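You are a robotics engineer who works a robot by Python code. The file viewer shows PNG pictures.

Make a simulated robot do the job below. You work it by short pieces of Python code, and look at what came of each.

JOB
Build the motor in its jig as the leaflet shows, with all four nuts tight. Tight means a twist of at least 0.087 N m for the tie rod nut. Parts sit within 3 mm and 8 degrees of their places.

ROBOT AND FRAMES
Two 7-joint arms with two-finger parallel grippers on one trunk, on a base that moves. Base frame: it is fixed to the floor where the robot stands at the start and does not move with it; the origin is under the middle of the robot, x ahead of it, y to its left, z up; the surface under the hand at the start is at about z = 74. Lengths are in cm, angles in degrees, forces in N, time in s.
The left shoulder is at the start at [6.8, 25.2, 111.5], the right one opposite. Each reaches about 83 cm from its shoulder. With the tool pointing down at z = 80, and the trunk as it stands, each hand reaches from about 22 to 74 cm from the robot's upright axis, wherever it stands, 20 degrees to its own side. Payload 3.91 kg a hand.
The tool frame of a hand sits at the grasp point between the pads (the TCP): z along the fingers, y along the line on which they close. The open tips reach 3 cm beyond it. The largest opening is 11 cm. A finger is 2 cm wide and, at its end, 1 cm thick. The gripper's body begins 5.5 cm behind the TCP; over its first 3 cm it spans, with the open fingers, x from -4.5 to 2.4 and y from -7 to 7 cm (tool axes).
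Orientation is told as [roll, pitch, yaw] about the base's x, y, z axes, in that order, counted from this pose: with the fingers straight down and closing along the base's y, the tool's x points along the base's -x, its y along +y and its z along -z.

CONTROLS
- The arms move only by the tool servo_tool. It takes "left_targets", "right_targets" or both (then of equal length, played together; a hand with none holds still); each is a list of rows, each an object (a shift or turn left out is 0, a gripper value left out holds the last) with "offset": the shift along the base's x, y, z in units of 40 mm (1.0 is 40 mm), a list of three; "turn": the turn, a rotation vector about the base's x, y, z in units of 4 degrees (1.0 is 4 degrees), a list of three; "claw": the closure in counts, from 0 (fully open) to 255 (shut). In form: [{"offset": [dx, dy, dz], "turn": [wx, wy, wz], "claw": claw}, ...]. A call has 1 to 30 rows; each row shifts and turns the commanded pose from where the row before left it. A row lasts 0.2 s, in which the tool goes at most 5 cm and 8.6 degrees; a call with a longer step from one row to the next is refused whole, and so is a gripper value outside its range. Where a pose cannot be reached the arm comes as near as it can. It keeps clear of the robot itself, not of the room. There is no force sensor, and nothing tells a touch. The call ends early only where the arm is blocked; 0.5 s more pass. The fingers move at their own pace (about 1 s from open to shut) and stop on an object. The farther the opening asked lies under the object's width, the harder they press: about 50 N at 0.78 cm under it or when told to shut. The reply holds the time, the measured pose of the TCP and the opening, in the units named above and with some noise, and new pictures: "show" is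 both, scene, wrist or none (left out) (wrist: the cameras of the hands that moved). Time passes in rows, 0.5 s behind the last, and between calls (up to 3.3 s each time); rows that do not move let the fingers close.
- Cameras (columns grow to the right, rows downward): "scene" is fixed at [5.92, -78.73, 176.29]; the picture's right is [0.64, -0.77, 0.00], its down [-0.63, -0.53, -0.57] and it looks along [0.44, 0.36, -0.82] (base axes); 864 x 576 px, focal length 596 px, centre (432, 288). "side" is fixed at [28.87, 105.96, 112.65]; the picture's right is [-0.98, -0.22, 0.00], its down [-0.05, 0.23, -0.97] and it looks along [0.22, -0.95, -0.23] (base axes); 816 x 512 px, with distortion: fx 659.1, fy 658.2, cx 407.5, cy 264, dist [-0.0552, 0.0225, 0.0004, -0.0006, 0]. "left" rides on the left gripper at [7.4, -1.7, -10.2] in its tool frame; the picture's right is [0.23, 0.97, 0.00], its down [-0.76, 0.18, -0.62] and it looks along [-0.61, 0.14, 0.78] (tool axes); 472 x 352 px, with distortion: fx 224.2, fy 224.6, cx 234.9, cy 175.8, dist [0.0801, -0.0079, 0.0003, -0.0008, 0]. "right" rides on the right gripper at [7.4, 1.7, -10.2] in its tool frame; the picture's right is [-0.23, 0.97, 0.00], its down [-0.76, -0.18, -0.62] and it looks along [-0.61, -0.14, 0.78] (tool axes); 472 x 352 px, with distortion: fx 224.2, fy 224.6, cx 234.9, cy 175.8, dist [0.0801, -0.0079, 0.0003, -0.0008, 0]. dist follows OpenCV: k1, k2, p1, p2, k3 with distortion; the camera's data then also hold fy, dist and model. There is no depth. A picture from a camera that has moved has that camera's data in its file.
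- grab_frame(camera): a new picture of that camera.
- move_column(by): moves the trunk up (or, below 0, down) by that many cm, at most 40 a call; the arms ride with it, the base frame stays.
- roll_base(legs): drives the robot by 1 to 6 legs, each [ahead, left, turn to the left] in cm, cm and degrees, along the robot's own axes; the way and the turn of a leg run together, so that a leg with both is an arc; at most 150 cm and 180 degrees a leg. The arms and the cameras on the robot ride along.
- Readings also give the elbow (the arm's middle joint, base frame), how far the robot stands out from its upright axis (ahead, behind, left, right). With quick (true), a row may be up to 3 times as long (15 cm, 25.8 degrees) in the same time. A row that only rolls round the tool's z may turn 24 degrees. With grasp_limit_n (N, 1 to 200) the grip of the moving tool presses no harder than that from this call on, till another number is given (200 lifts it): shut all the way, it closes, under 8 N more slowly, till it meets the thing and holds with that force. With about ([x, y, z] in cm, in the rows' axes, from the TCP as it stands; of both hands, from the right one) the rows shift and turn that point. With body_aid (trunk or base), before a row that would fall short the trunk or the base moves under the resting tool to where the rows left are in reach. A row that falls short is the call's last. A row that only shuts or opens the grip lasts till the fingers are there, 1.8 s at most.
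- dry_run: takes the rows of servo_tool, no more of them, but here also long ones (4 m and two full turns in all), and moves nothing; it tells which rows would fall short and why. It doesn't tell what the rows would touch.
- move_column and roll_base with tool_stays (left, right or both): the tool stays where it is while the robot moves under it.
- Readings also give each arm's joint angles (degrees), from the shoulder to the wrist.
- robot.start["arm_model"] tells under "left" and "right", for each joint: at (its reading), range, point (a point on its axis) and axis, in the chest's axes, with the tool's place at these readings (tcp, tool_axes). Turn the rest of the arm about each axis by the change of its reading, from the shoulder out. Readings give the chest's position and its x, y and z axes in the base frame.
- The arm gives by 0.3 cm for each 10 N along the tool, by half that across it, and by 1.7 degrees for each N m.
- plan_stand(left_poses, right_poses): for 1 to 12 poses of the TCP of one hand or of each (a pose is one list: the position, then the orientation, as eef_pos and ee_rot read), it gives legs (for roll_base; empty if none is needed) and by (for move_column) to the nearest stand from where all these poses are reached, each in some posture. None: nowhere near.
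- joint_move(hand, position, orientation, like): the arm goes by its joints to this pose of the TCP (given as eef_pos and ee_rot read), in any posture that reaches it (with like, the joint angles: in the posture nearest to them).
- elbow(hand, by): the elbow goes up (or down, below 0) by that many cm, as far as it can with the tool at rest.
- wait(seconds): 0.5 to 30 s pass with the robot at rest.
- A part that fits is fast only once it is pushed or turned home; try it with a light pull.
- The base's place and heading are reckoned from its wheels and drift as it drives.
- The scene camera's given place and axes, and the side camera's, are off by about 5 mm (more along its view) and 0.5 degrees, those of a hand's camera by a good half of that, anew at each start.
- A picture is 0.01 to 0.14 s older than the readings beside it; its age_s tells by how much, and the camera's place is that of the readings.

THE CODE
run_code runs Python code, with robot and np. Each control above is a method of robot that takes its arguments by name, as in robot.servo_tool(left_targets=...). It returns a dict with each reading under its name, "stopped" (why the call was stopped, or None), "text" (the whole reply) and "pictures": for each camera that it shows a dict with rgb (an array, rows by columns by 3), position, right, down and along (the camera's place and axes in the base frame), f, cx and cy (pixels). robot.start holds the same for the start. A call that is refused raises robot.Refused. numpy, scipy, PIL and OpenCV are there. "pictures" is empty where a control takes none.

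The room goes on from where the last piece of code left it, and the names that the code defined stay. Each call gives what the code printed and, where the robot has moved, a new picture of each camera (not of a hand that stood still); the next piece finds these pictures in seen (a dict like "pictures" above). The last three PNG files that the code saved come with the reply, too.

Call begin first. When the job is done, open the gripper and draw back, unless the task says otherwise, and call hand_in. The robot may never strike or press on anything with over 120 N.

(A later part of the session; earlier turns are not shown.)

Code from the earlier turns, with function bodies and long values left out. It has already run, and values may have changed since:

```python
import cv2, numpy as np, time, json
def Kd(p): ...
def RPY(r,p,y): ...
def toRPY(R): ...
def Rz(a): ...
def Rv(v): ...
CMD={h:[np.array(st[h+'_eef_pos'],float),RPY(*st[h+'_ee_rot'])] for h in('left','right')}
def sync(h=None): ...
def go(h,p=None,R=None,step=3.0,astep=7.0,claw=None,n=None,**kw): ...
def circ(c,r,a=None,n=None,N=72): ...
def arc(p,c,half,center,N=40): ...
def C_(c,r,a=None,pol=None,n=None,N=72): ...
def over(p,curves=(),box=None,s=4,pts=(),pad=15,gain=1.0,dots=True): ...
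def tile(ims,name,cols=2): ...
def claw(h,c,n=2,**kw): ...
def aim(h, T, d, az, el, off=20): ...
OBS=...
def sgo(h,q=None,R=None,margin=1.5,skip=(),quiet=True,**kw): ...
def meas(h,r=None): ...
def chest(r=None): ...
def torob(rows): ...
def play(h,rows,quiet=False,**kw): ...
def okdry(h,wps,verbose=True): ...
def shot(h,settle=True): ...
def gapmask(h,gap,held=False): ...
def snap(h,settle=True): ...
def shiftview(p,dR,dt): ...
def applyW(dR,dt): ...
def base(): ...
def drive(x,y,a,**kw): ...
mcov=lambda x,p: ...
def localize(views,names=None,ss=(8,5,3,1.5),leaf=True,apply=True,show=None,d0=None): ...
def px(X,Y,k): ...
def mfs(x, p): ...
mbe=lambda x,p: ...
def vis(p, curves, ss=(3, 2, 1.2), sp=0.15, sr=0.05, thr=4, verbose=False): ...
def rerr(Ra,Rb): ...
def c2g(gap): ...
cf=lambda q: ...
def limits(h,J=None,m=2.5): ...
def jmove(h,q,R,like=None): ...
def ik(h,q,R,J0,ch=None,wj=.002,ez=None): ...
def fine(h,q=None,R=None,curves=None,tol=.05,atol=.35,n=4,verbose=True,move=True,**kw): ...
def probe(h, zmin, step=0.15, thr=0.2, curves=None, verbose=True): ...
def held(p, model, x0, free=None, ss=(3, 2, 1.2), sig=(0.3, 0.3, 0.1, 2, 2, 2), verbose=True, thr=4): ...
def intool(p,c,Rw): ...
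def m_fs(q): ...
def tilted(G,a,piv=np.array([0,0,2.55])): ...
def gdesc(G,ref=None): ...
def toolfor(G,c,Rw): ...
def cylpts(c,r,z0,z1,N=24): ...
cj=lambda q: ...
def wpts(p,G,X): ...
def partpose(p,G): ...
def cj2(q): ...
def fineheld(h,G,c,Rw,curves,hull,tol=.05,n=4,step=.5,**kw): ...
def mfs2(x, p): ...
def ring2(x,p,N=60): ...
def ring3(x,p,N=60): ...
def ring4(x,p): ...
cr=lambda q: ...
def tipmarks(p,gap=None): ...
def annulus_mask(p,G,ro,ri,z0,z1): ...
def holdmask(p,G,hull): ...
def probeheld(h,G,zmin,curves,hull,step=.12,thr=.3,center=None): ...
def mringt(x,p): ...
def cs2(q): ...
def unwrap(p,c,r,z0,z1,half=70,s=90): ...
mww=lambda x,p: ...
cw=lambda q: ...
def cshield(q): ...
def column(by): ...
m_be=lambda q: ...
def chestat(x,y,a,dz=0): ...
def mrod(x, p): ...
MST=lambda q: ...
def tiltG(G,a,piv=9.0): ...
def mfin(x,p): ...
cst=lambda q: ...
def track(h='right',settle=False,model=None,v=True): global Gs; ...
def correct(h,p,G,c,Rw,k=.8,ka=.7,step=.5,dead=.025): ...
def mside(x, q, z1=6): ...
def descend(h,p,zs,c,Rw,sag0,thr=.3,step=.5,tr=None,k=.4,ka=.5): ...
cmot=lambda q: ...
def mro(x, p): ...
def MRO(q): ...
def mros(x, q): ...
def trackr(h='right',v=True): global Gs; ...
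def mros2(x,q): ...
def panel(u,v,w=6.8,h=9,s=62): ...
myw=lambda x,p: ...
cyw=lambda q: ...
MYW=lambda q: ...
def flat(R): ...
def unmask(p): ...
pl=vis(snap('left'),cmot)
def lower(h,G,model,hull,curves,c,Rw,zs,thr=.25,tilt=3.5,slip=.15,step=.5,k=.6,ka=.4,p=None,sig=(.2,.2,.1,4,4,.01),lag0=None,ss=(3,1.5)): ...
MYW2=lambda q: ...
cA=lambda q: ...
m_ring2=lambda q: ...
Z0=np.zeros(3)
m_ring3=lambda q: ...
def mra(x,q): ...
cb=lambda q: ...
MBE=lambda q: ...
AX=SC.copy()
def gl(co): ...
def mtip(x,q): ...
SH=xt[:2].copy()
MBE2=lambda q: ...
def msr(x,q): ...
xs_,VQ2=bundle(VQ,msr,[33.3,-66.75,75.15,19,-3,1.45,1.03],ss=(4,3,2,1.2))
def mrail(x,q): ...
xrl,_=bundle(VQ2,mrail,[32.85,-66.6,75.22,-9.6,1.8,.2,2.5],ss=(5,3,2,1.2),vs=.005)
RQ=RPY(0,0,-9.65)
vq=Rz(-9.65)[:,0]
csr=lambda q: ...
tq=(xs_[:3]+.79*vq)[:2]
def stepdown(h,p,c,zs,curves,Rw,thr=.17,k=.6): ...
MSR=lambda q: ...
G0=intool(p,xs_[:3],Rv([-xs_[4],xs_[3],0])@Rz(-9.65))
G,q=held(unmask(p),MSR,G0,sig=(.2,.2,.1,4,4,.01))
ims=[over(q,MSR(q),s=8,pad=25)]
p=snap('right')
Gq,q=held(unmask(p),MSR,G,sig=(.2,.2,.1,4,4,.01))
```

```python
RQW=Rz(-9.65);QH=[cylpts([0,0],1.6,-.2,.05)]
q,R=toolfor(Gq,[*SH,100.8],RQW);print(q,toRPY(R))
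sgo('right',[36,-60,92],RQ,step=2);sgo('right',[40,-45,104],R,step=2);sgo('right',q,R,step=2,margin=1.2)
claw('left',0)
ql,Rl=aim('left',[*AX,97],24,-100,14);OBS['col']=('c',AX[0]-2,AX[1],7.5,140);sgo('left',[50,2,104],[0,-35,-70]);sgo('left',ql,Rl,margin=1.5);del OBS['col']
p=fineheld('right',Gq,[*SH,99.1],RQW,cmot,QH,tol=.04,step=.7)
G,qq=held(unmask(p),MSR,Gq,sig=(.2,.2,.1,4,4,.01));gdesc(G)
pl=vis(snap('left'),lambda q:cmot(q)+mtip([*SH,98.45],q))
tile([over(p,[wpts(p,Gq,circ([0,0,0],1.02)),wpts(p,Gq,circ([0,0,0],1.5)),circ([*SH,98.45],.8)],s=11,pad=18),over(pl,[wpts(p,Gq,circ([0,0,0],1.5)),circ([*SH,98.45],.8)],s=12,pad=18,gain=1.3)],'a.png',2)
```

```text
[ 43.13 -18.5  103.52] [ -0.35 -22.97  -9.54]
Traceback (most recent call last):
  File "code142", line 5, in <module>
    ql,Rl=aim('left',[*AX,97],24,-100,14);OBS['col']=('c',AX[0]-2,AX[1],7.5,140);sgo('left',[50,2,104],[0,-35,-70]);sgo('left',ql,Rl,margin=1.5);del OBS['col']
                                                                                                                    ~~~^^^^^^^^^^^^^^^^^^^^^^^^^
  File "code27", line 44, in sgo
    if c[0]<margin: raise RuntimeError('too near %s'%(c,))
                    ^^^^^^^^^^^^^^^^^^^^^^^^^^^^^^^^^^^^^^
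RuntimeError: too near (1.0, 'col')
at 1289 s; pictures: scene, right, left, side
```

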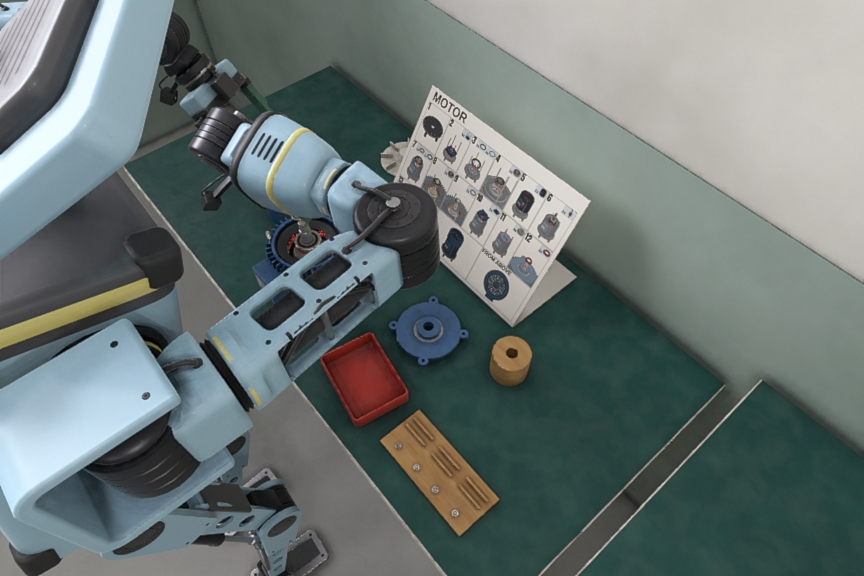

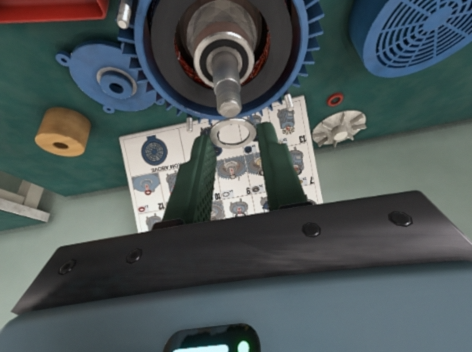

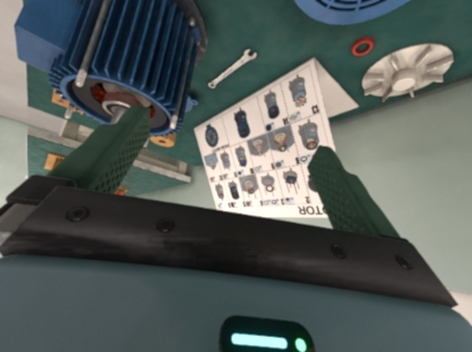

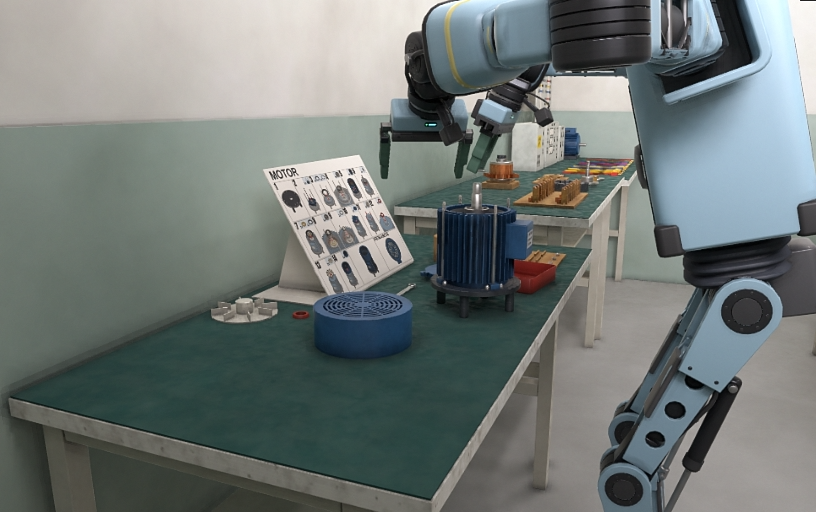

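```python
ql,Rl=aim('left',[*AX,96],26,-100,14);sgo('left',ql,Rl,margin=1.5);del OBS['col']
p=fineheld('right',Gq,[*SH,99.1],RQW,cmot,QH,tol=.04,step=.7)
G,qq=held(unmask(p),MSR,Gq,sig=(.2,.2,.1,4,4,.01));gdesc(G)
pl=vis(snap('left'),lambda q:cmot(q)+mtip([*SH,98.45],q))
tile([over(p,[wpts(p,Gq,circ([0,0,0],1.02)),wpts(p,Gq,circ([0,0,0],1.5)),circ([*SH,98.45],.8)],s=11,pad=18),over(pl,[wpts(p,Gq,circ([0,0,0],1.5)),circ([*SH,98.45],.8)],s=12,pad=18,gain=1.3)],'a.png',2)
```

```text
part at [43.531, -18.568, 99.088] err [0.003, 0.005, -0.012] [-0.01  0.18  0.23] it 3 d [ 0.   -0.07  0.14] mad 0.20 n 238  [104.2, -0.3, -96.0, 107.8, 66.2, -91.9, 108.4]
held t [0.727, 0.008, 2.69] rot vs nominal [0.68 3.43 0.  ] n 72 mad 0.26
  t [0.727, 0.008, 2.69] axis in tool [-25.48, -0.99] lug az 179.93
at 1296 s; pictures: scene, right, left, side, a.png
```

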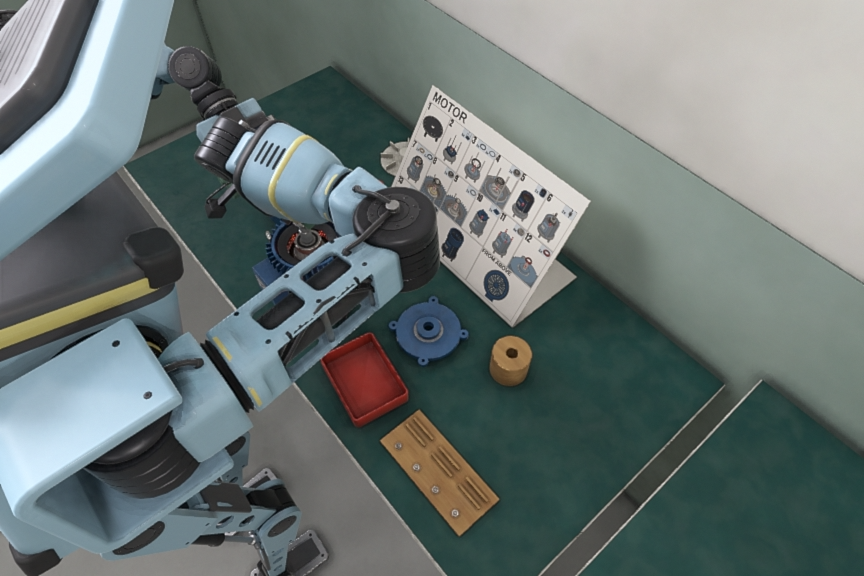

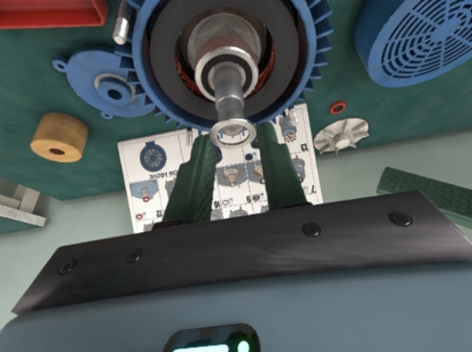

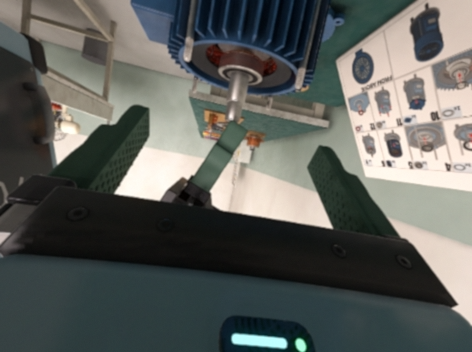

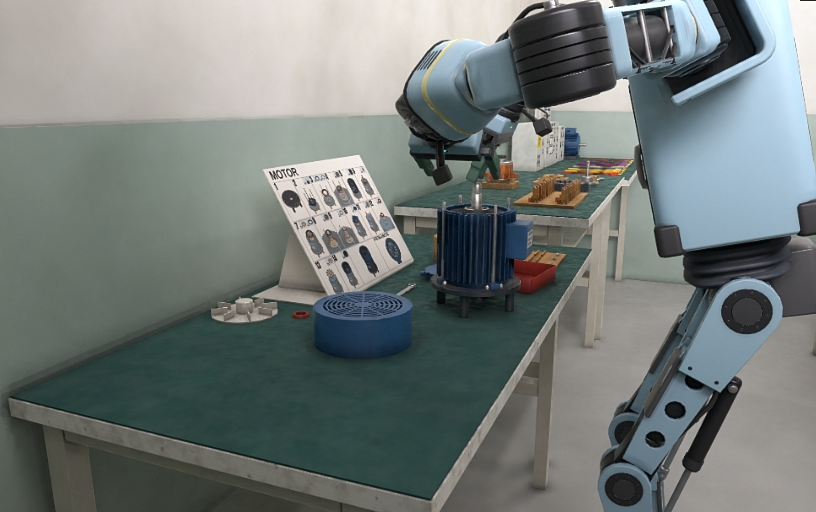

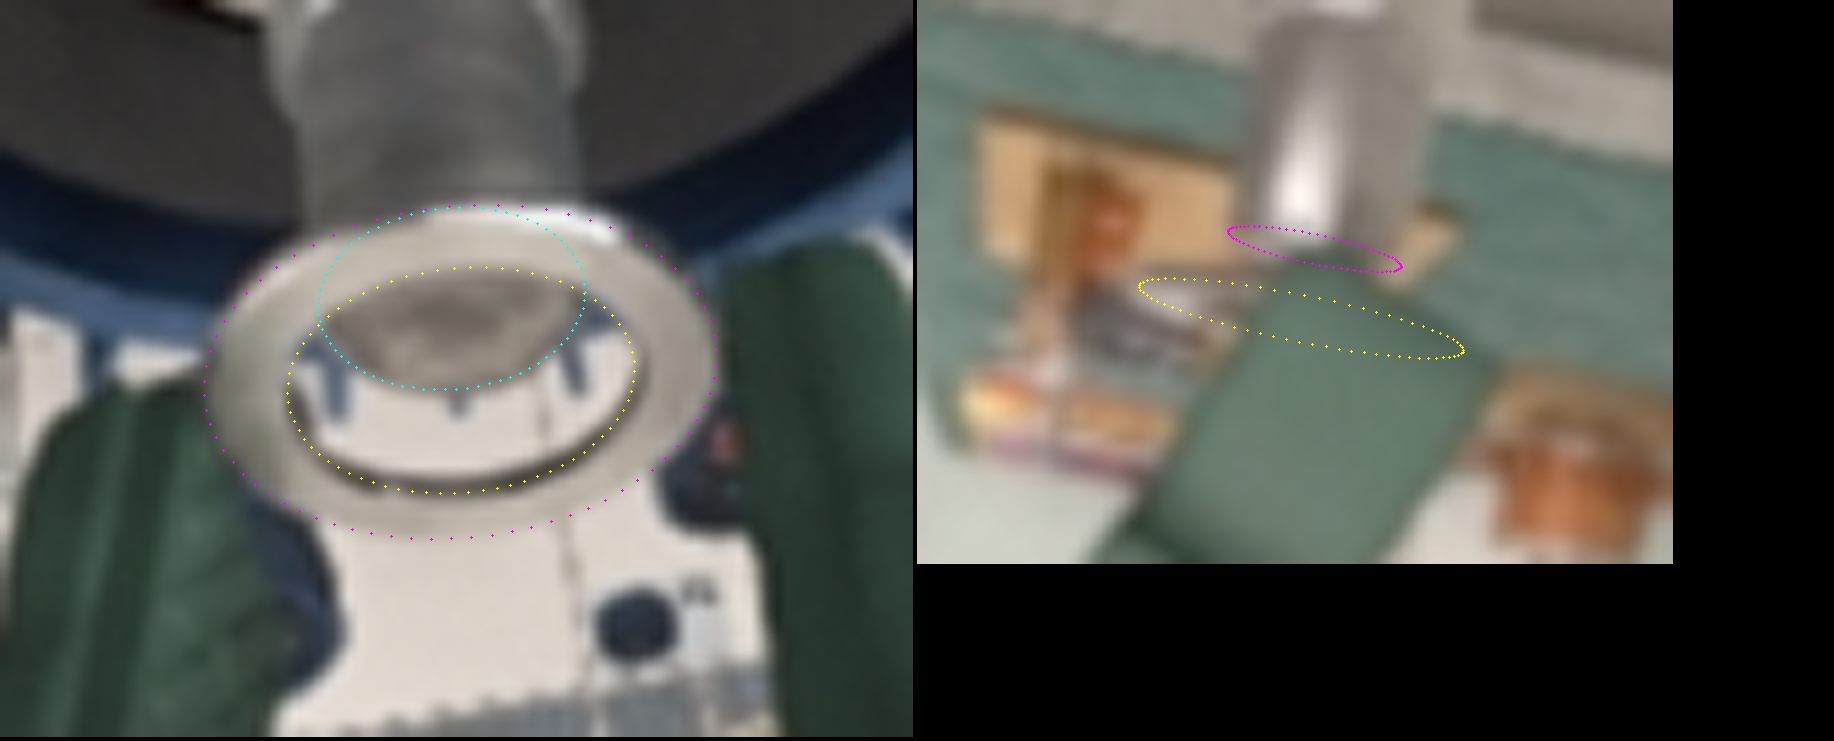

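```python
MSR2=lambda q:[C_([0,0,0],xs_[5],arc(q,Z0,110,0,40),pol=[-.6,-.6,-.6])]
QH2=QH+[cylpts([0,0],1.1,0,5)]
p,why=lower('right',Gq,MSR2,QH2,cmot,SH,RQW,[98.6,98.2,97.6,97.1,96.85,96.65,96.45,96.2],tilt=9,slip=.2,thr=.2)
pl=vis(snap('left'),lambda q:cmot(q))
tile([over(p,[wpts(p,Gq,circ([0,0,0],1.5))],s=11,pad=18),over(pl,[wpts(p,Gq,circ([0,0,0],1.5))],s=12,pad=18,gain=1.3)],'a.png',2)
```

```text
z 99.09 off [0.01, -0.0] tilt [0.2, 0.0] in hand [-0.03, -0.03, -0.0] [-0.4, -1.3] lag [0.01, -0.01, 0.0] 2.95
z 98.63 off [-0.09, 0.07] tilt [-0.1, 0.4] in hand [-0.01, -0.01, -0.02] [-0.6, -0.5] lag [-0.09, 0.08, 0.03] 2.95
z 98.20 off [-0.01, -0.01] tilt [-0.1, 0.3] in hand [-0.02, -0.03, -0.01] [0.0, -0.9] lag [-0.07, 0.05, 0.02] 2.95
z 97.58 off [-0.01, 0.02] tilt [-0.1, 0.3] in hand [-0.03, -0.03, -0.03] [-0.3, -1.5] lag [-0.07, 0.08, 0.01] 2.95
z 97.13 off [-0.02, -0.02] tilt [-0.2, -0.4] in hand [0.01, 0.0, -0.02] [-0.8, 0.2] lag [-0.08, 0.02, 0.04] 2.95
z 96.87 off [-0.03, 0.01] tilt [0.1, -0.1] in hand [0.02, 0.01, -0.03] [-0.9, 0.7] lag [-0.09, 0.05, 0.05] 2.95
z 96.66 off [0.04, 0.08] tilt [0.0, -0.1] in hand [0.0, -0.0, -0.03] [-0.6, -0.3] lag [-0.04, 0.12, 0.06] 2.95
z 96.47 off [-0.02, 0.0] tilt [0.0, -0.2] in hand [0.04, -0.04, -0.0] [2.2, -2.5] lag [-0.07, 0.09, 0.08] 2.95
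z 96.19 off [0.03, -0.06] tilt [0.1, -0.2] in hand [0.07, -0.01, 0.04] [-0.9, -6.1] lag [-0.03, 0.02, 0.07] 2.95
at 1306 s; pictures: scene, right, side, a.png
```

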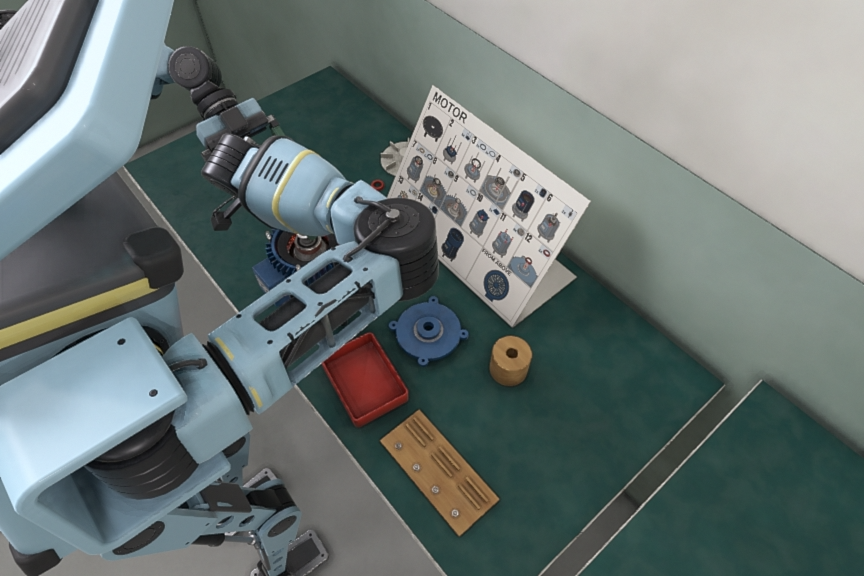

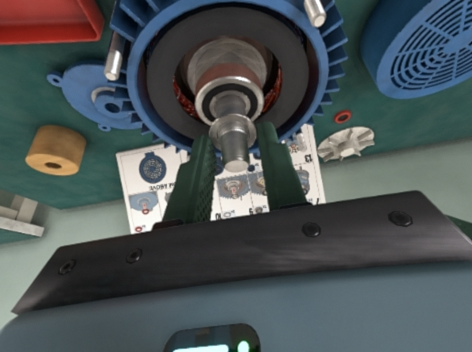

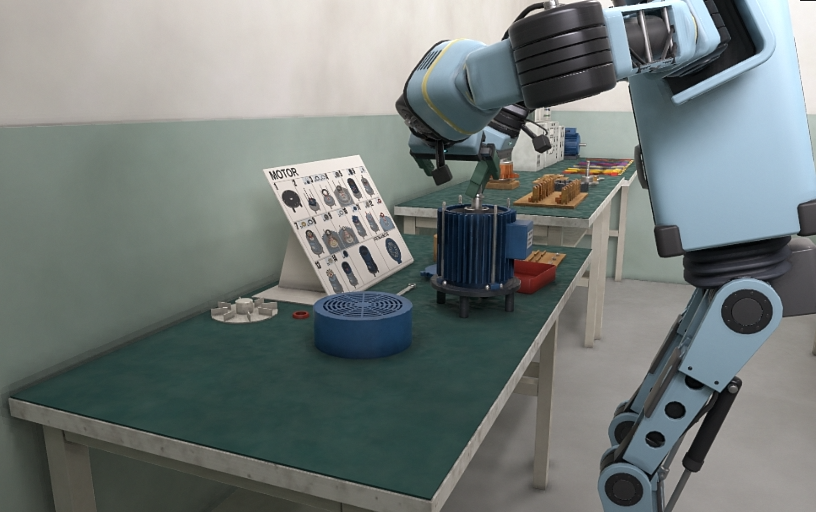

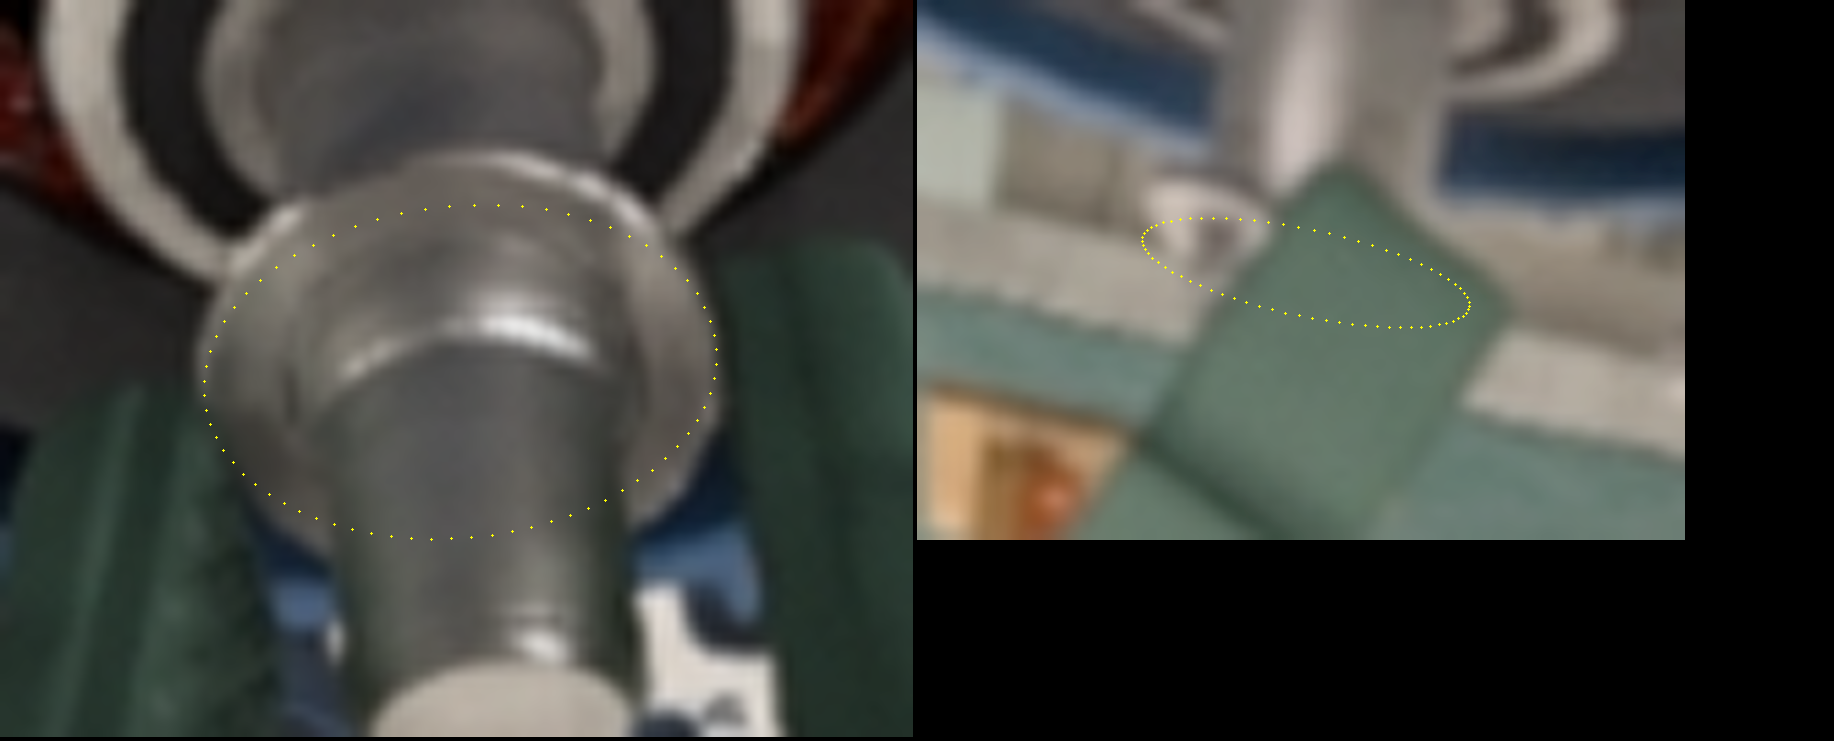

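```python
go('right',CMD['right'][0]+[0,0,1.0],quiet=True,step=.25)
go('right',CMD['right'][0]+[0,0,1.3],quiet=True,step=.5)
p=vis(holdmask(snap('right'),Gq,QH2),cmot);pl=vis(snap('left'),lambda q:cmot(q))
Gt=(Gq[0],Gq[1]@Rv([0,-13,0]))
MSR3=lambda q:[C_([0,0,0],xs_[5],arc(q,Z0,110,0,40),pol=[-.6,-.6,-.6]),C_([0,0,0],xs_[5],arc(q,Z0,60,180,20)),C_([0,0,0],xs_[6]+.02,N=48)]
G,qq=held(unmask(p),MSR3,Gt,sig=(.2,.2,.1,4,6,.01),ss=(3,2,1.2));gdesc(G)
tile([over(p,[wpts(p,G,circ([0,0,0],1.5)),wpts(p,G,circ([0,0,0],1.04))],s=11,pad=18),over(pl,[wpts(p,G,circ([0,0,0],1.5))],s=12,pad=18,gain=1.3)],'a.png',2)
```

```text
held t [0.73, 0.019, 2.665] rot vs nominal [-0.23 -0.25  0.  ] n 85 mad 0.26
  t [0.73, 0.019, 2.665] axis in tool [-9.67, -0.09] lug az -179.95
at 1309 s; pictures: scene, right, side, a.png
```

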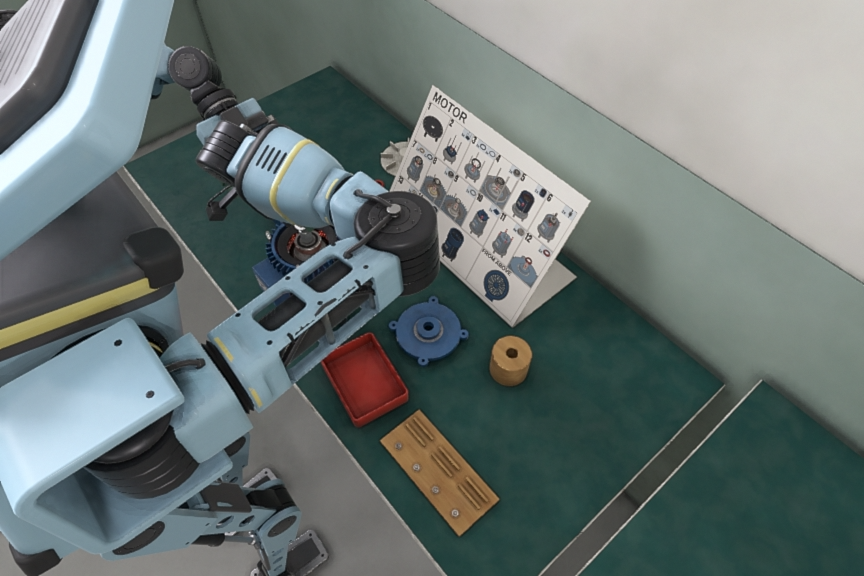

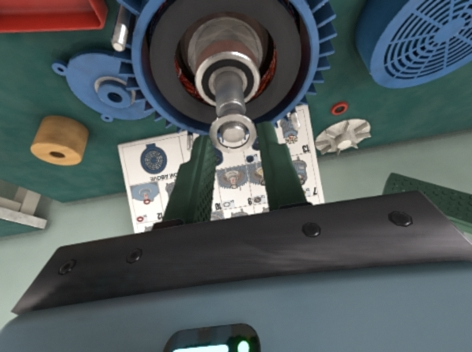

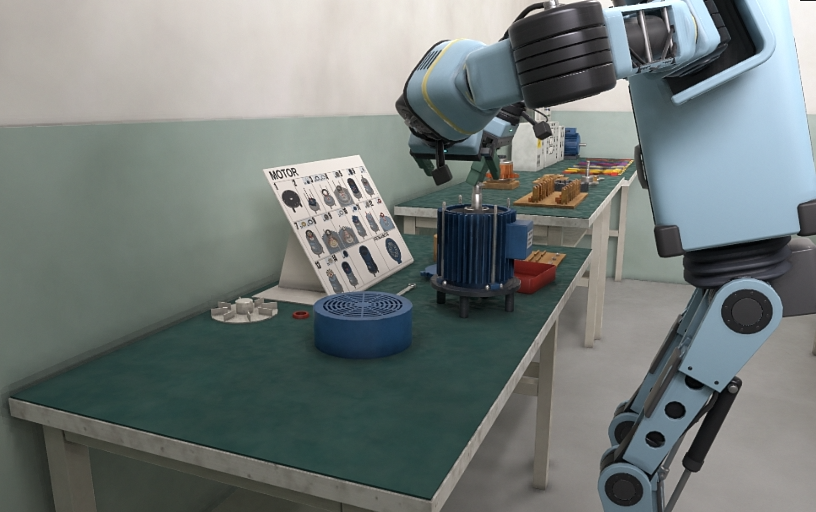

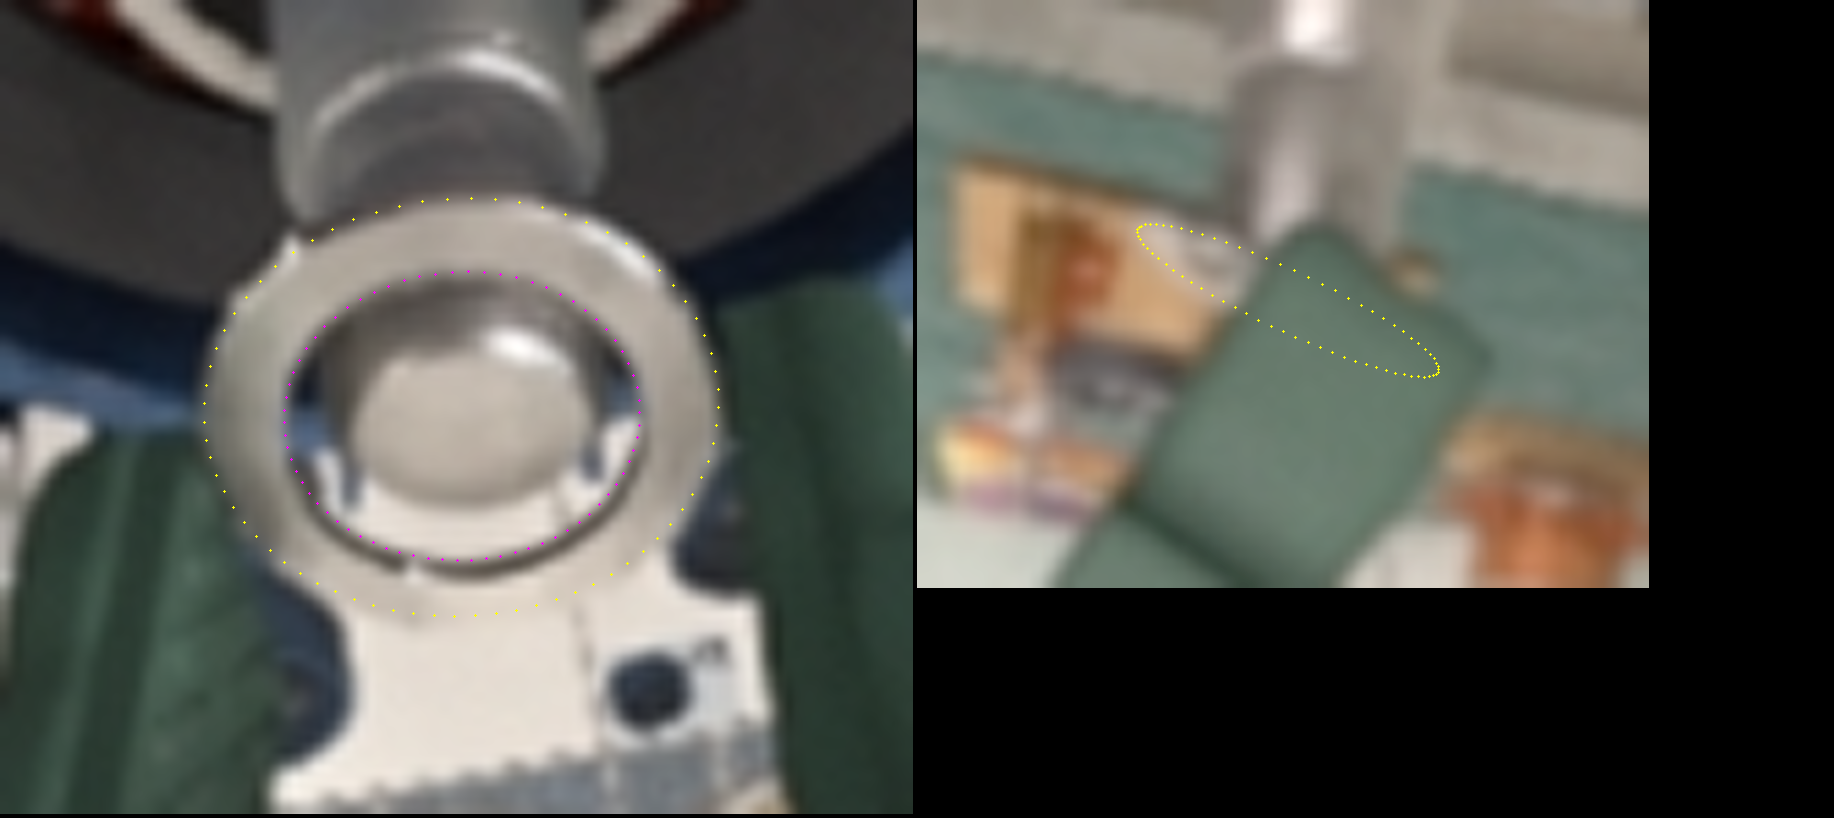

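```python
MSR3=lambda q:[C_([0,0,-.03],1.5,arc(q,Z0,110,0,40),pol=[-.6,-.6,-.6]),C_([0,0,0],1.04,arc(q,Z0,80,0,24),pol=[.6,.6,.6]),C_([0,0,0],1.04,arc(q,Z0,60,180,20),pol=[.6,.6,.6])]
G,qq=held(unmask(p),MSR3,G,sig=(.2,.2,.05,2,6,.01),ss=(2,1.2));gdesc(G)
ax_=G[1][:,2];Gq=(G[0],Gq[1]@Rv([0,np.degrees(np.arcsin(Gq[1][0,2])-np.arcsin(ax_[0])),0]));gdesc(Gq)
p=fineheld('right',Gq,[*SH,98.9],RQW,cmot,QH,tol=.04,step=.3)
G,qq=held(unmask(p),MSR3,Gq,sig=(.2,.2,.05,2,6,.01),ss=(2,1.2));gdesc(G)
p,why=lower('right',Gq,MSR2,QH2,cmot,SH,RQW,[98.3,97.5,97.0,96.8,96.65],tilt=9,slip=.2,thr=.2)
pl=vis(snap('left'),lambda q:cmot(q))
tile([over(p,[wpts(p,Gq,circ([0,0,0],1.5)),wpts(p,Gq,circ([0,0,0],1.04))],s=11,pad=18),over(pl,[wpts(p,Gq,circ([0,0,0],1.5))],s=12,pad=18,gain=1.3)],'a.png',2)
```

```text
held t [0.697, 0.016, 2.607] rot vs nominal [-0.53 -6.46  0.  ] n 69 mad 0.34
  t [0.697, 0.016, 2.607] axis in tool [-3.25, 0.45] lug az -179.97
  t [0.697, 0.016, 2.607] axis in tool [-3.25, -0.31] lug az -179.91
part at [43.525, -18.59, 98.901] err [-0.003, -0.016, 0.001] [-0.24  0.12 -0.03] it 1 d [-0.03  0.01  0.06] mad 0.21 n 342  [100.2, 1.0, -89.7, 95.5, 82.4, -91.5, 94.0]
held t [0.716, 0.027, 2.61] rot vs nominal [ 1.62  3.66 -0.  ] n 70 mad 0.3
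  t [0.716, 0.027, 2.61] axis in tool [-6.89, -1.93] lug az -179.98
z 98.90 off [-0.01, -0.01] tilt [0.1, 0.2] in hand [0.02, -0.02, -0.04] [1.4, 1.2] lag [-0.0, 0.01, -0.0] 2.95
z 98.30 off [0.03, 0.04] tilt [0.1, 0.3] in hand [0.03, -0.02, -0.05] [0.3, 2.7] lag [0.04, 0.07, -0.0] 2.95
z 97.45 off [0.04, 0.01] tilt [0.1, 0.2] in hand [0.06, 0.0, -0.07] [0.4, 2.9] lag [0.07, 0.07, -0.05] 2.95
z 97.05 off [-0.04, -0.06] tilt [0.1, 0.2] in hand [0.06, 0.01, -0.05] [-0.0, 3.2] lag [0.01, 0.0, -0.0] 2.95
z 96.74 off [-0.04, -0.05] tilt [0.1, 0.2] in hand [0.07, 0.02, -0.05] [-0.5, 3.9] lag [-0.01, -0.03, -0.06] 2.95
z 96.64 off [0.04, 0.02] tilt [-0.2, -0.2] in hand [0.07, 0.01, -0.06] [-0.5, 3.8] lag [0.03, -0.0, -0.07] 2.95
at 1318 s; pictures: scene, right, side, a.png
```

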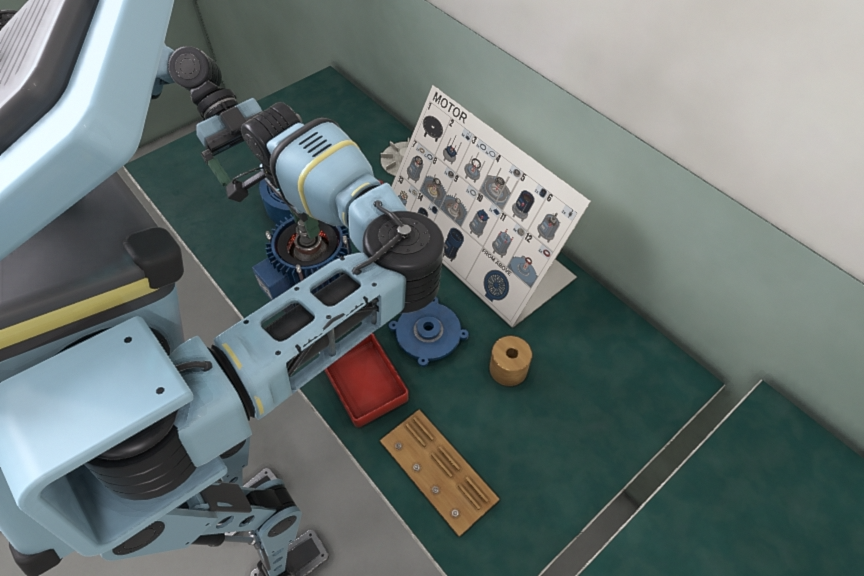

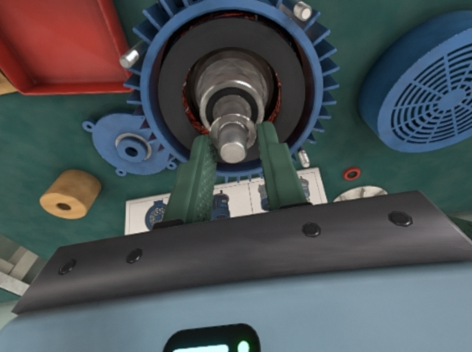

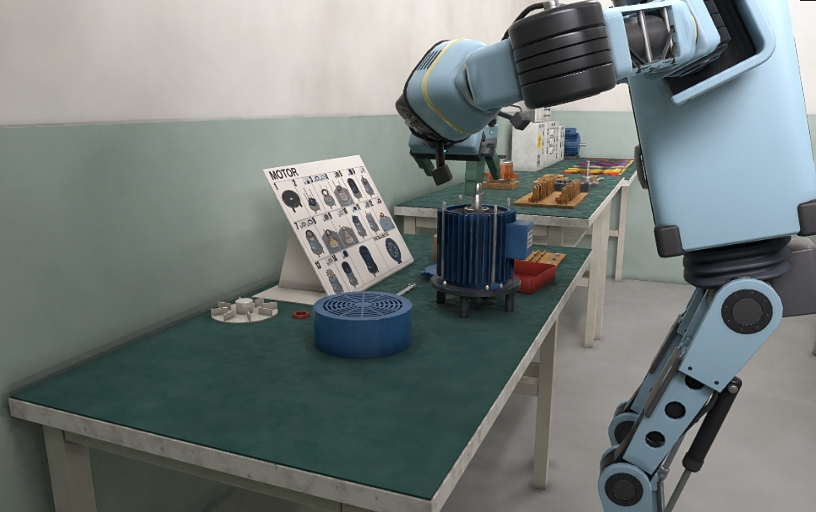

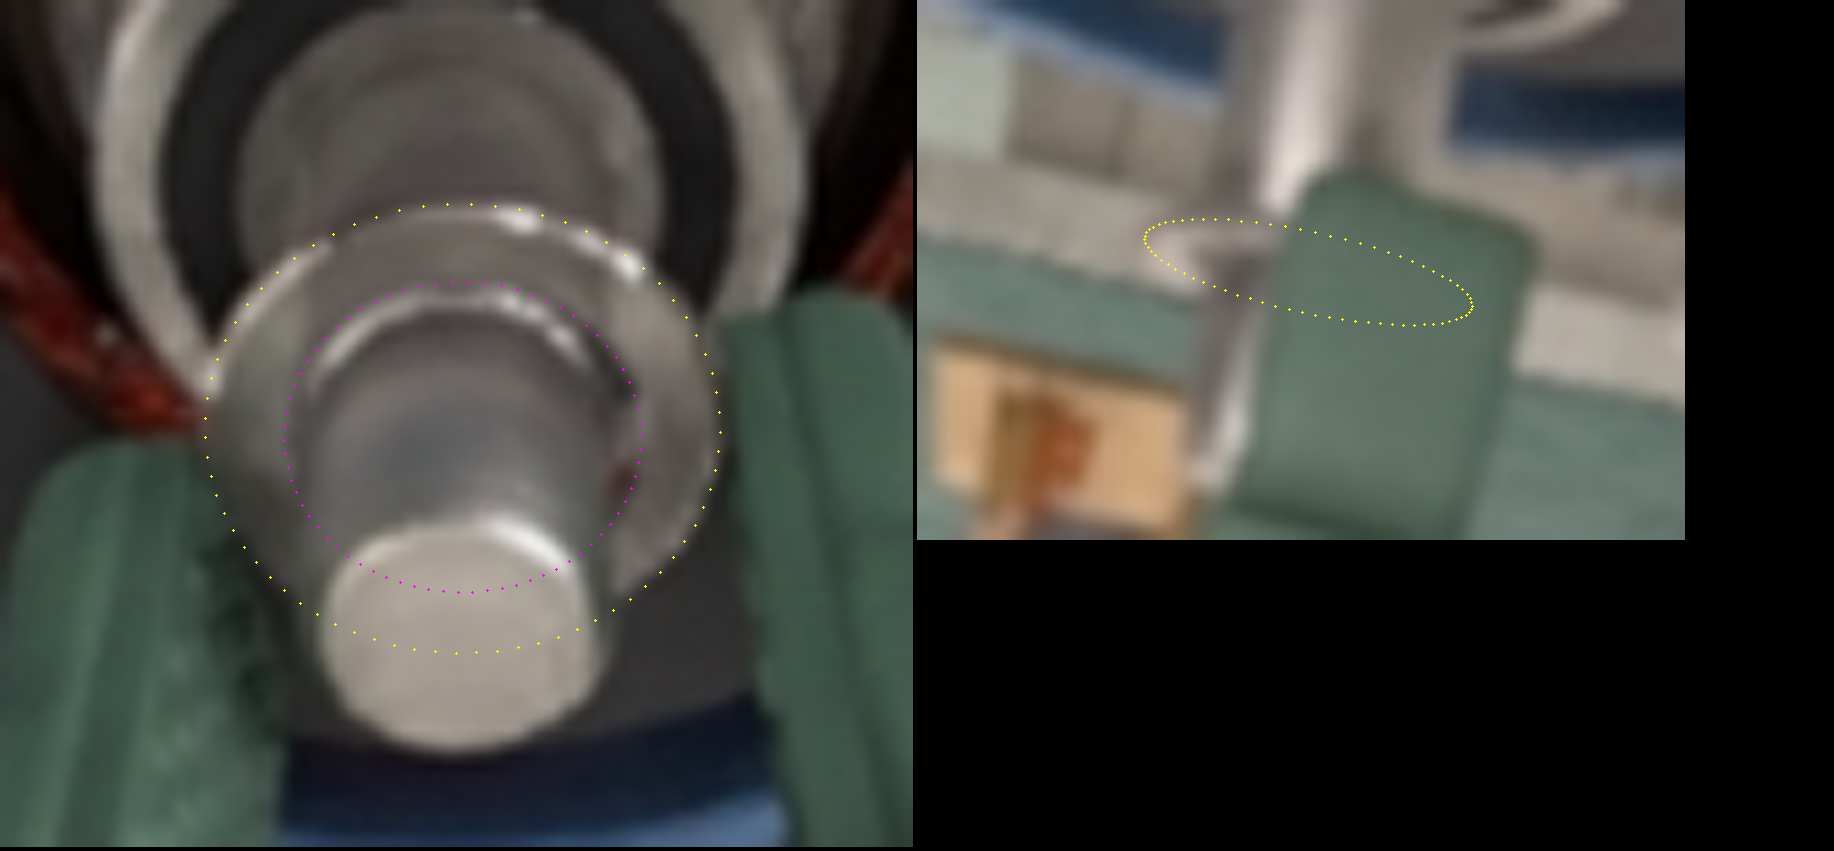

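```python
p,why=lower('right',Gq,MSR2,QH2,cmot,SH+[.03,0],RQW,[96.5,96.35,96.2,96.0,95.7],tilt=9,slip=.2,thr=.2,k=.4,ka=0)
pl=vis(snap('left'),lambda q:cmot(q))
tile([over(p,[wpts(p,Gq,circ([0,0,0],1.5)),wpts(p,Gq,circ([0,0,0],1.04))],s=11,pad=18),over(pl,[wpts(p,Gq,circ([0,0,0],1.5))],s=12,pad=18,gain=1.3)],'a.png',2)
```

```text
z 96.64 off [0.0, 0.01] tilt [-0.2, -0.1] in hand [0.07, 0.01, -0.05] [-0.4, 3.6] lag [0.03, -0.01, -0.06] 2.95
z 96.54 off [0.0, 0.02] tilt [-0.3, -0.1] in hand [0.07, 0.01, -0.06] [-0.3, 3.8] lag [0.02, -0.0, -0.02] 2.95
z 96.33 off [0.0, 0.02] tilt [-0.3, -0.2] in hand [0.07, 0.01, -0.08] [-0.4, 3.5] lag [0.02, 0.0, -0.04] 2.95
z 96.23 off [0.0, 0.02] tilt [-0.3, -0.1] in hand [0.07, 0.01, -0.08] [-0.4, 3.2] lag [0.02, 0.02, -0.01] 2.95
z 96.03 off [-0.0, 0.03] tilt [-0.3, -0.1] in hand [0.09, 0.02, -0.08] [-0.4, 4.8] lag [0.02, 0.03, 0.02] 2.95
z 95.72 off [-0.0, 0.03] tilt [-0.2, -0.1] in hand [0.11, 0.02, -0.06] [-0.3, 6.5] lag [0.02, 0.04, 0.04] 2.95
at 1324 s; pictures: scene, right, side, a.png
```

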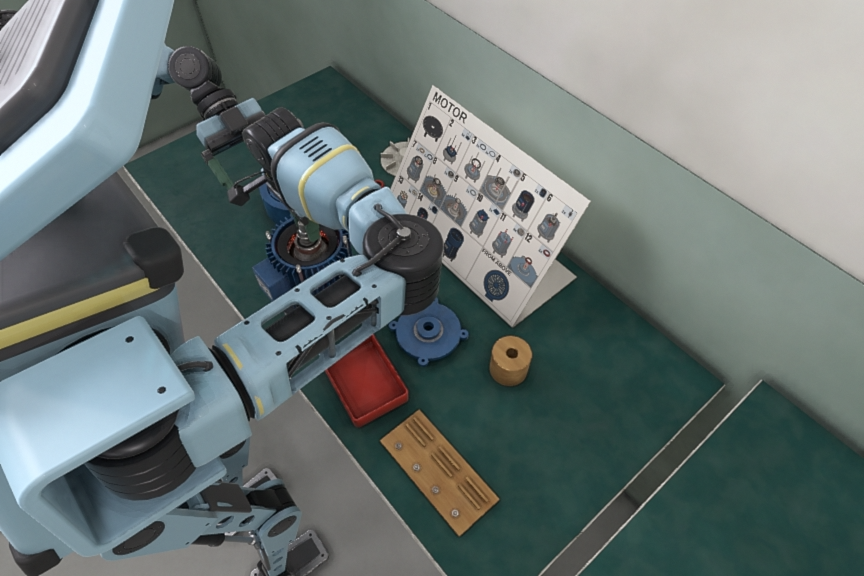

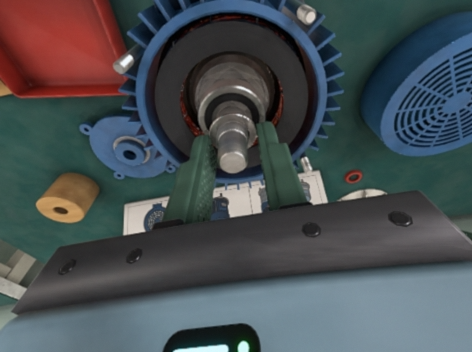

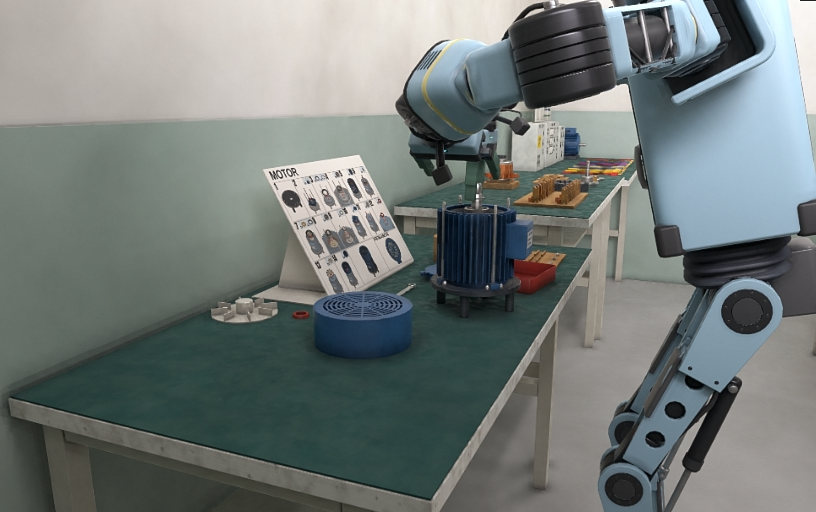

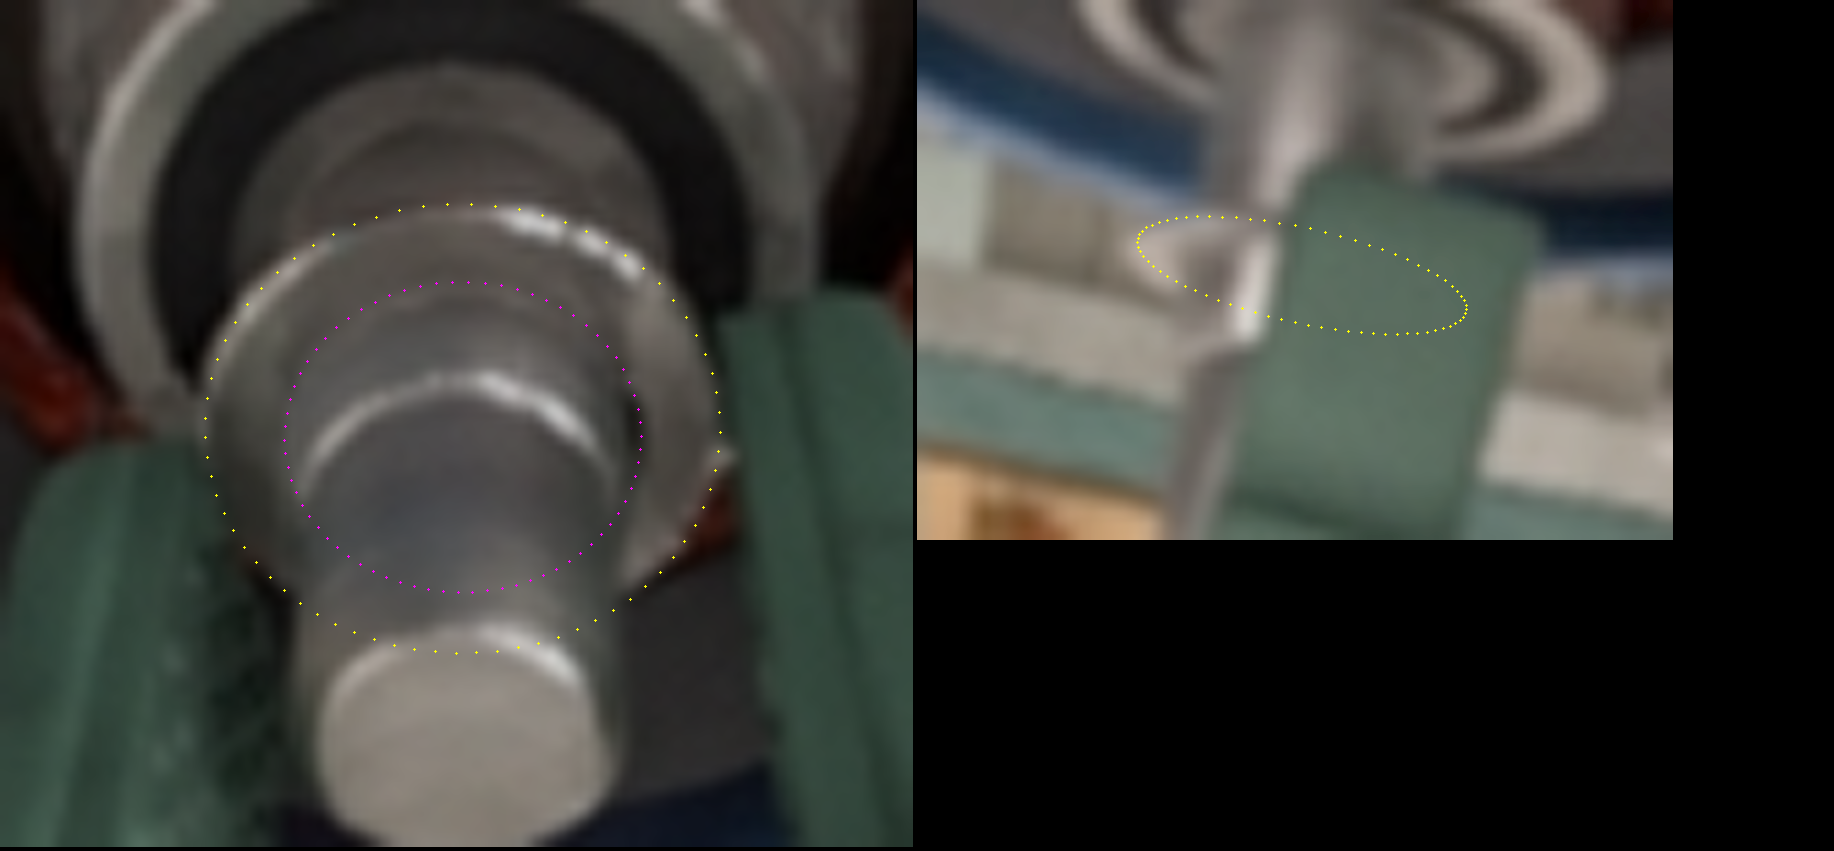

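```python
p,why=lower('right',Gq,MSR2,QH2,cmot,SH+[-.02,-.01],RQW,[95.6,95.2,94.8,94.5,94.35],tilt=14,slip=.25,thr=.2,k=.7,ka=0)
print(claw('right',c2g(3.6),grasp_limit_n=200))
go('right',CMD['right'][0]+[0,0,3],quiet=True,step=1);pa=vis(snap('right'),cmot)
go('right',CMD['right'][0]+[0,0,4],quiet=True,step=1.5);pb=vis(snap('right'),cmot)
pl=vis(snap('left'),lambda q:cmot(q))
cs=[circ([*SH,93.92],1.5),circ([*SH,93.78],2.35)]
tile([over(pa,cs[:1],s=10,pad=22,gain=1.3),over(pl,cs[:1],s=12,pad=22,gain=1.3)],'a.png',2)
```

```text
z 95.73 off [0.05, 0.04] tilt [-0.2, -0.1] in hand [0.11, 0.04, -0.11] [-1.6, 5.3] lag [0.02, 0.04, 0.05] 2.95
z 95.63 off [0.05, 0.04] tilt [-0.3, -0.1] in hand [0.11, 0.04, -0.1] [-1.8, 5.1] lag [0.05, 0.07, 0.07] 2.95
z 95.12 off [0.0, -0.06] tilt [-0.2, -0.1] in hand [0.08, 0.0, -0.03] [0.5, 3.1] lag [0.04, -0.01, -0.01] 2.95
z 94.81 off [0.0, -0.05] tilt [-0.2, -0.1] in hand [0.07, 0.0, -0.02] [0.2, 1.2] lag [0.04, -0.04, 0.01] 2.95
z 94.44 off [0.01, -0.04] tilt [-0.3, -0.1] in hand [0.1, 0.02, -0.08] [-1.0, 3.7] lag [0.04, -0.07, -0.05] 2.95
z 94.34 off [-0.01, 0.02] tilt [-0.3, -0.1] in hand [0.07, 0.01, -0.07] [-0.3, 1.6] lag [0.03, -0.03, -0.06] 2.95
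3.55
at 1335 s; pictures: scene, right, side, a.png
```

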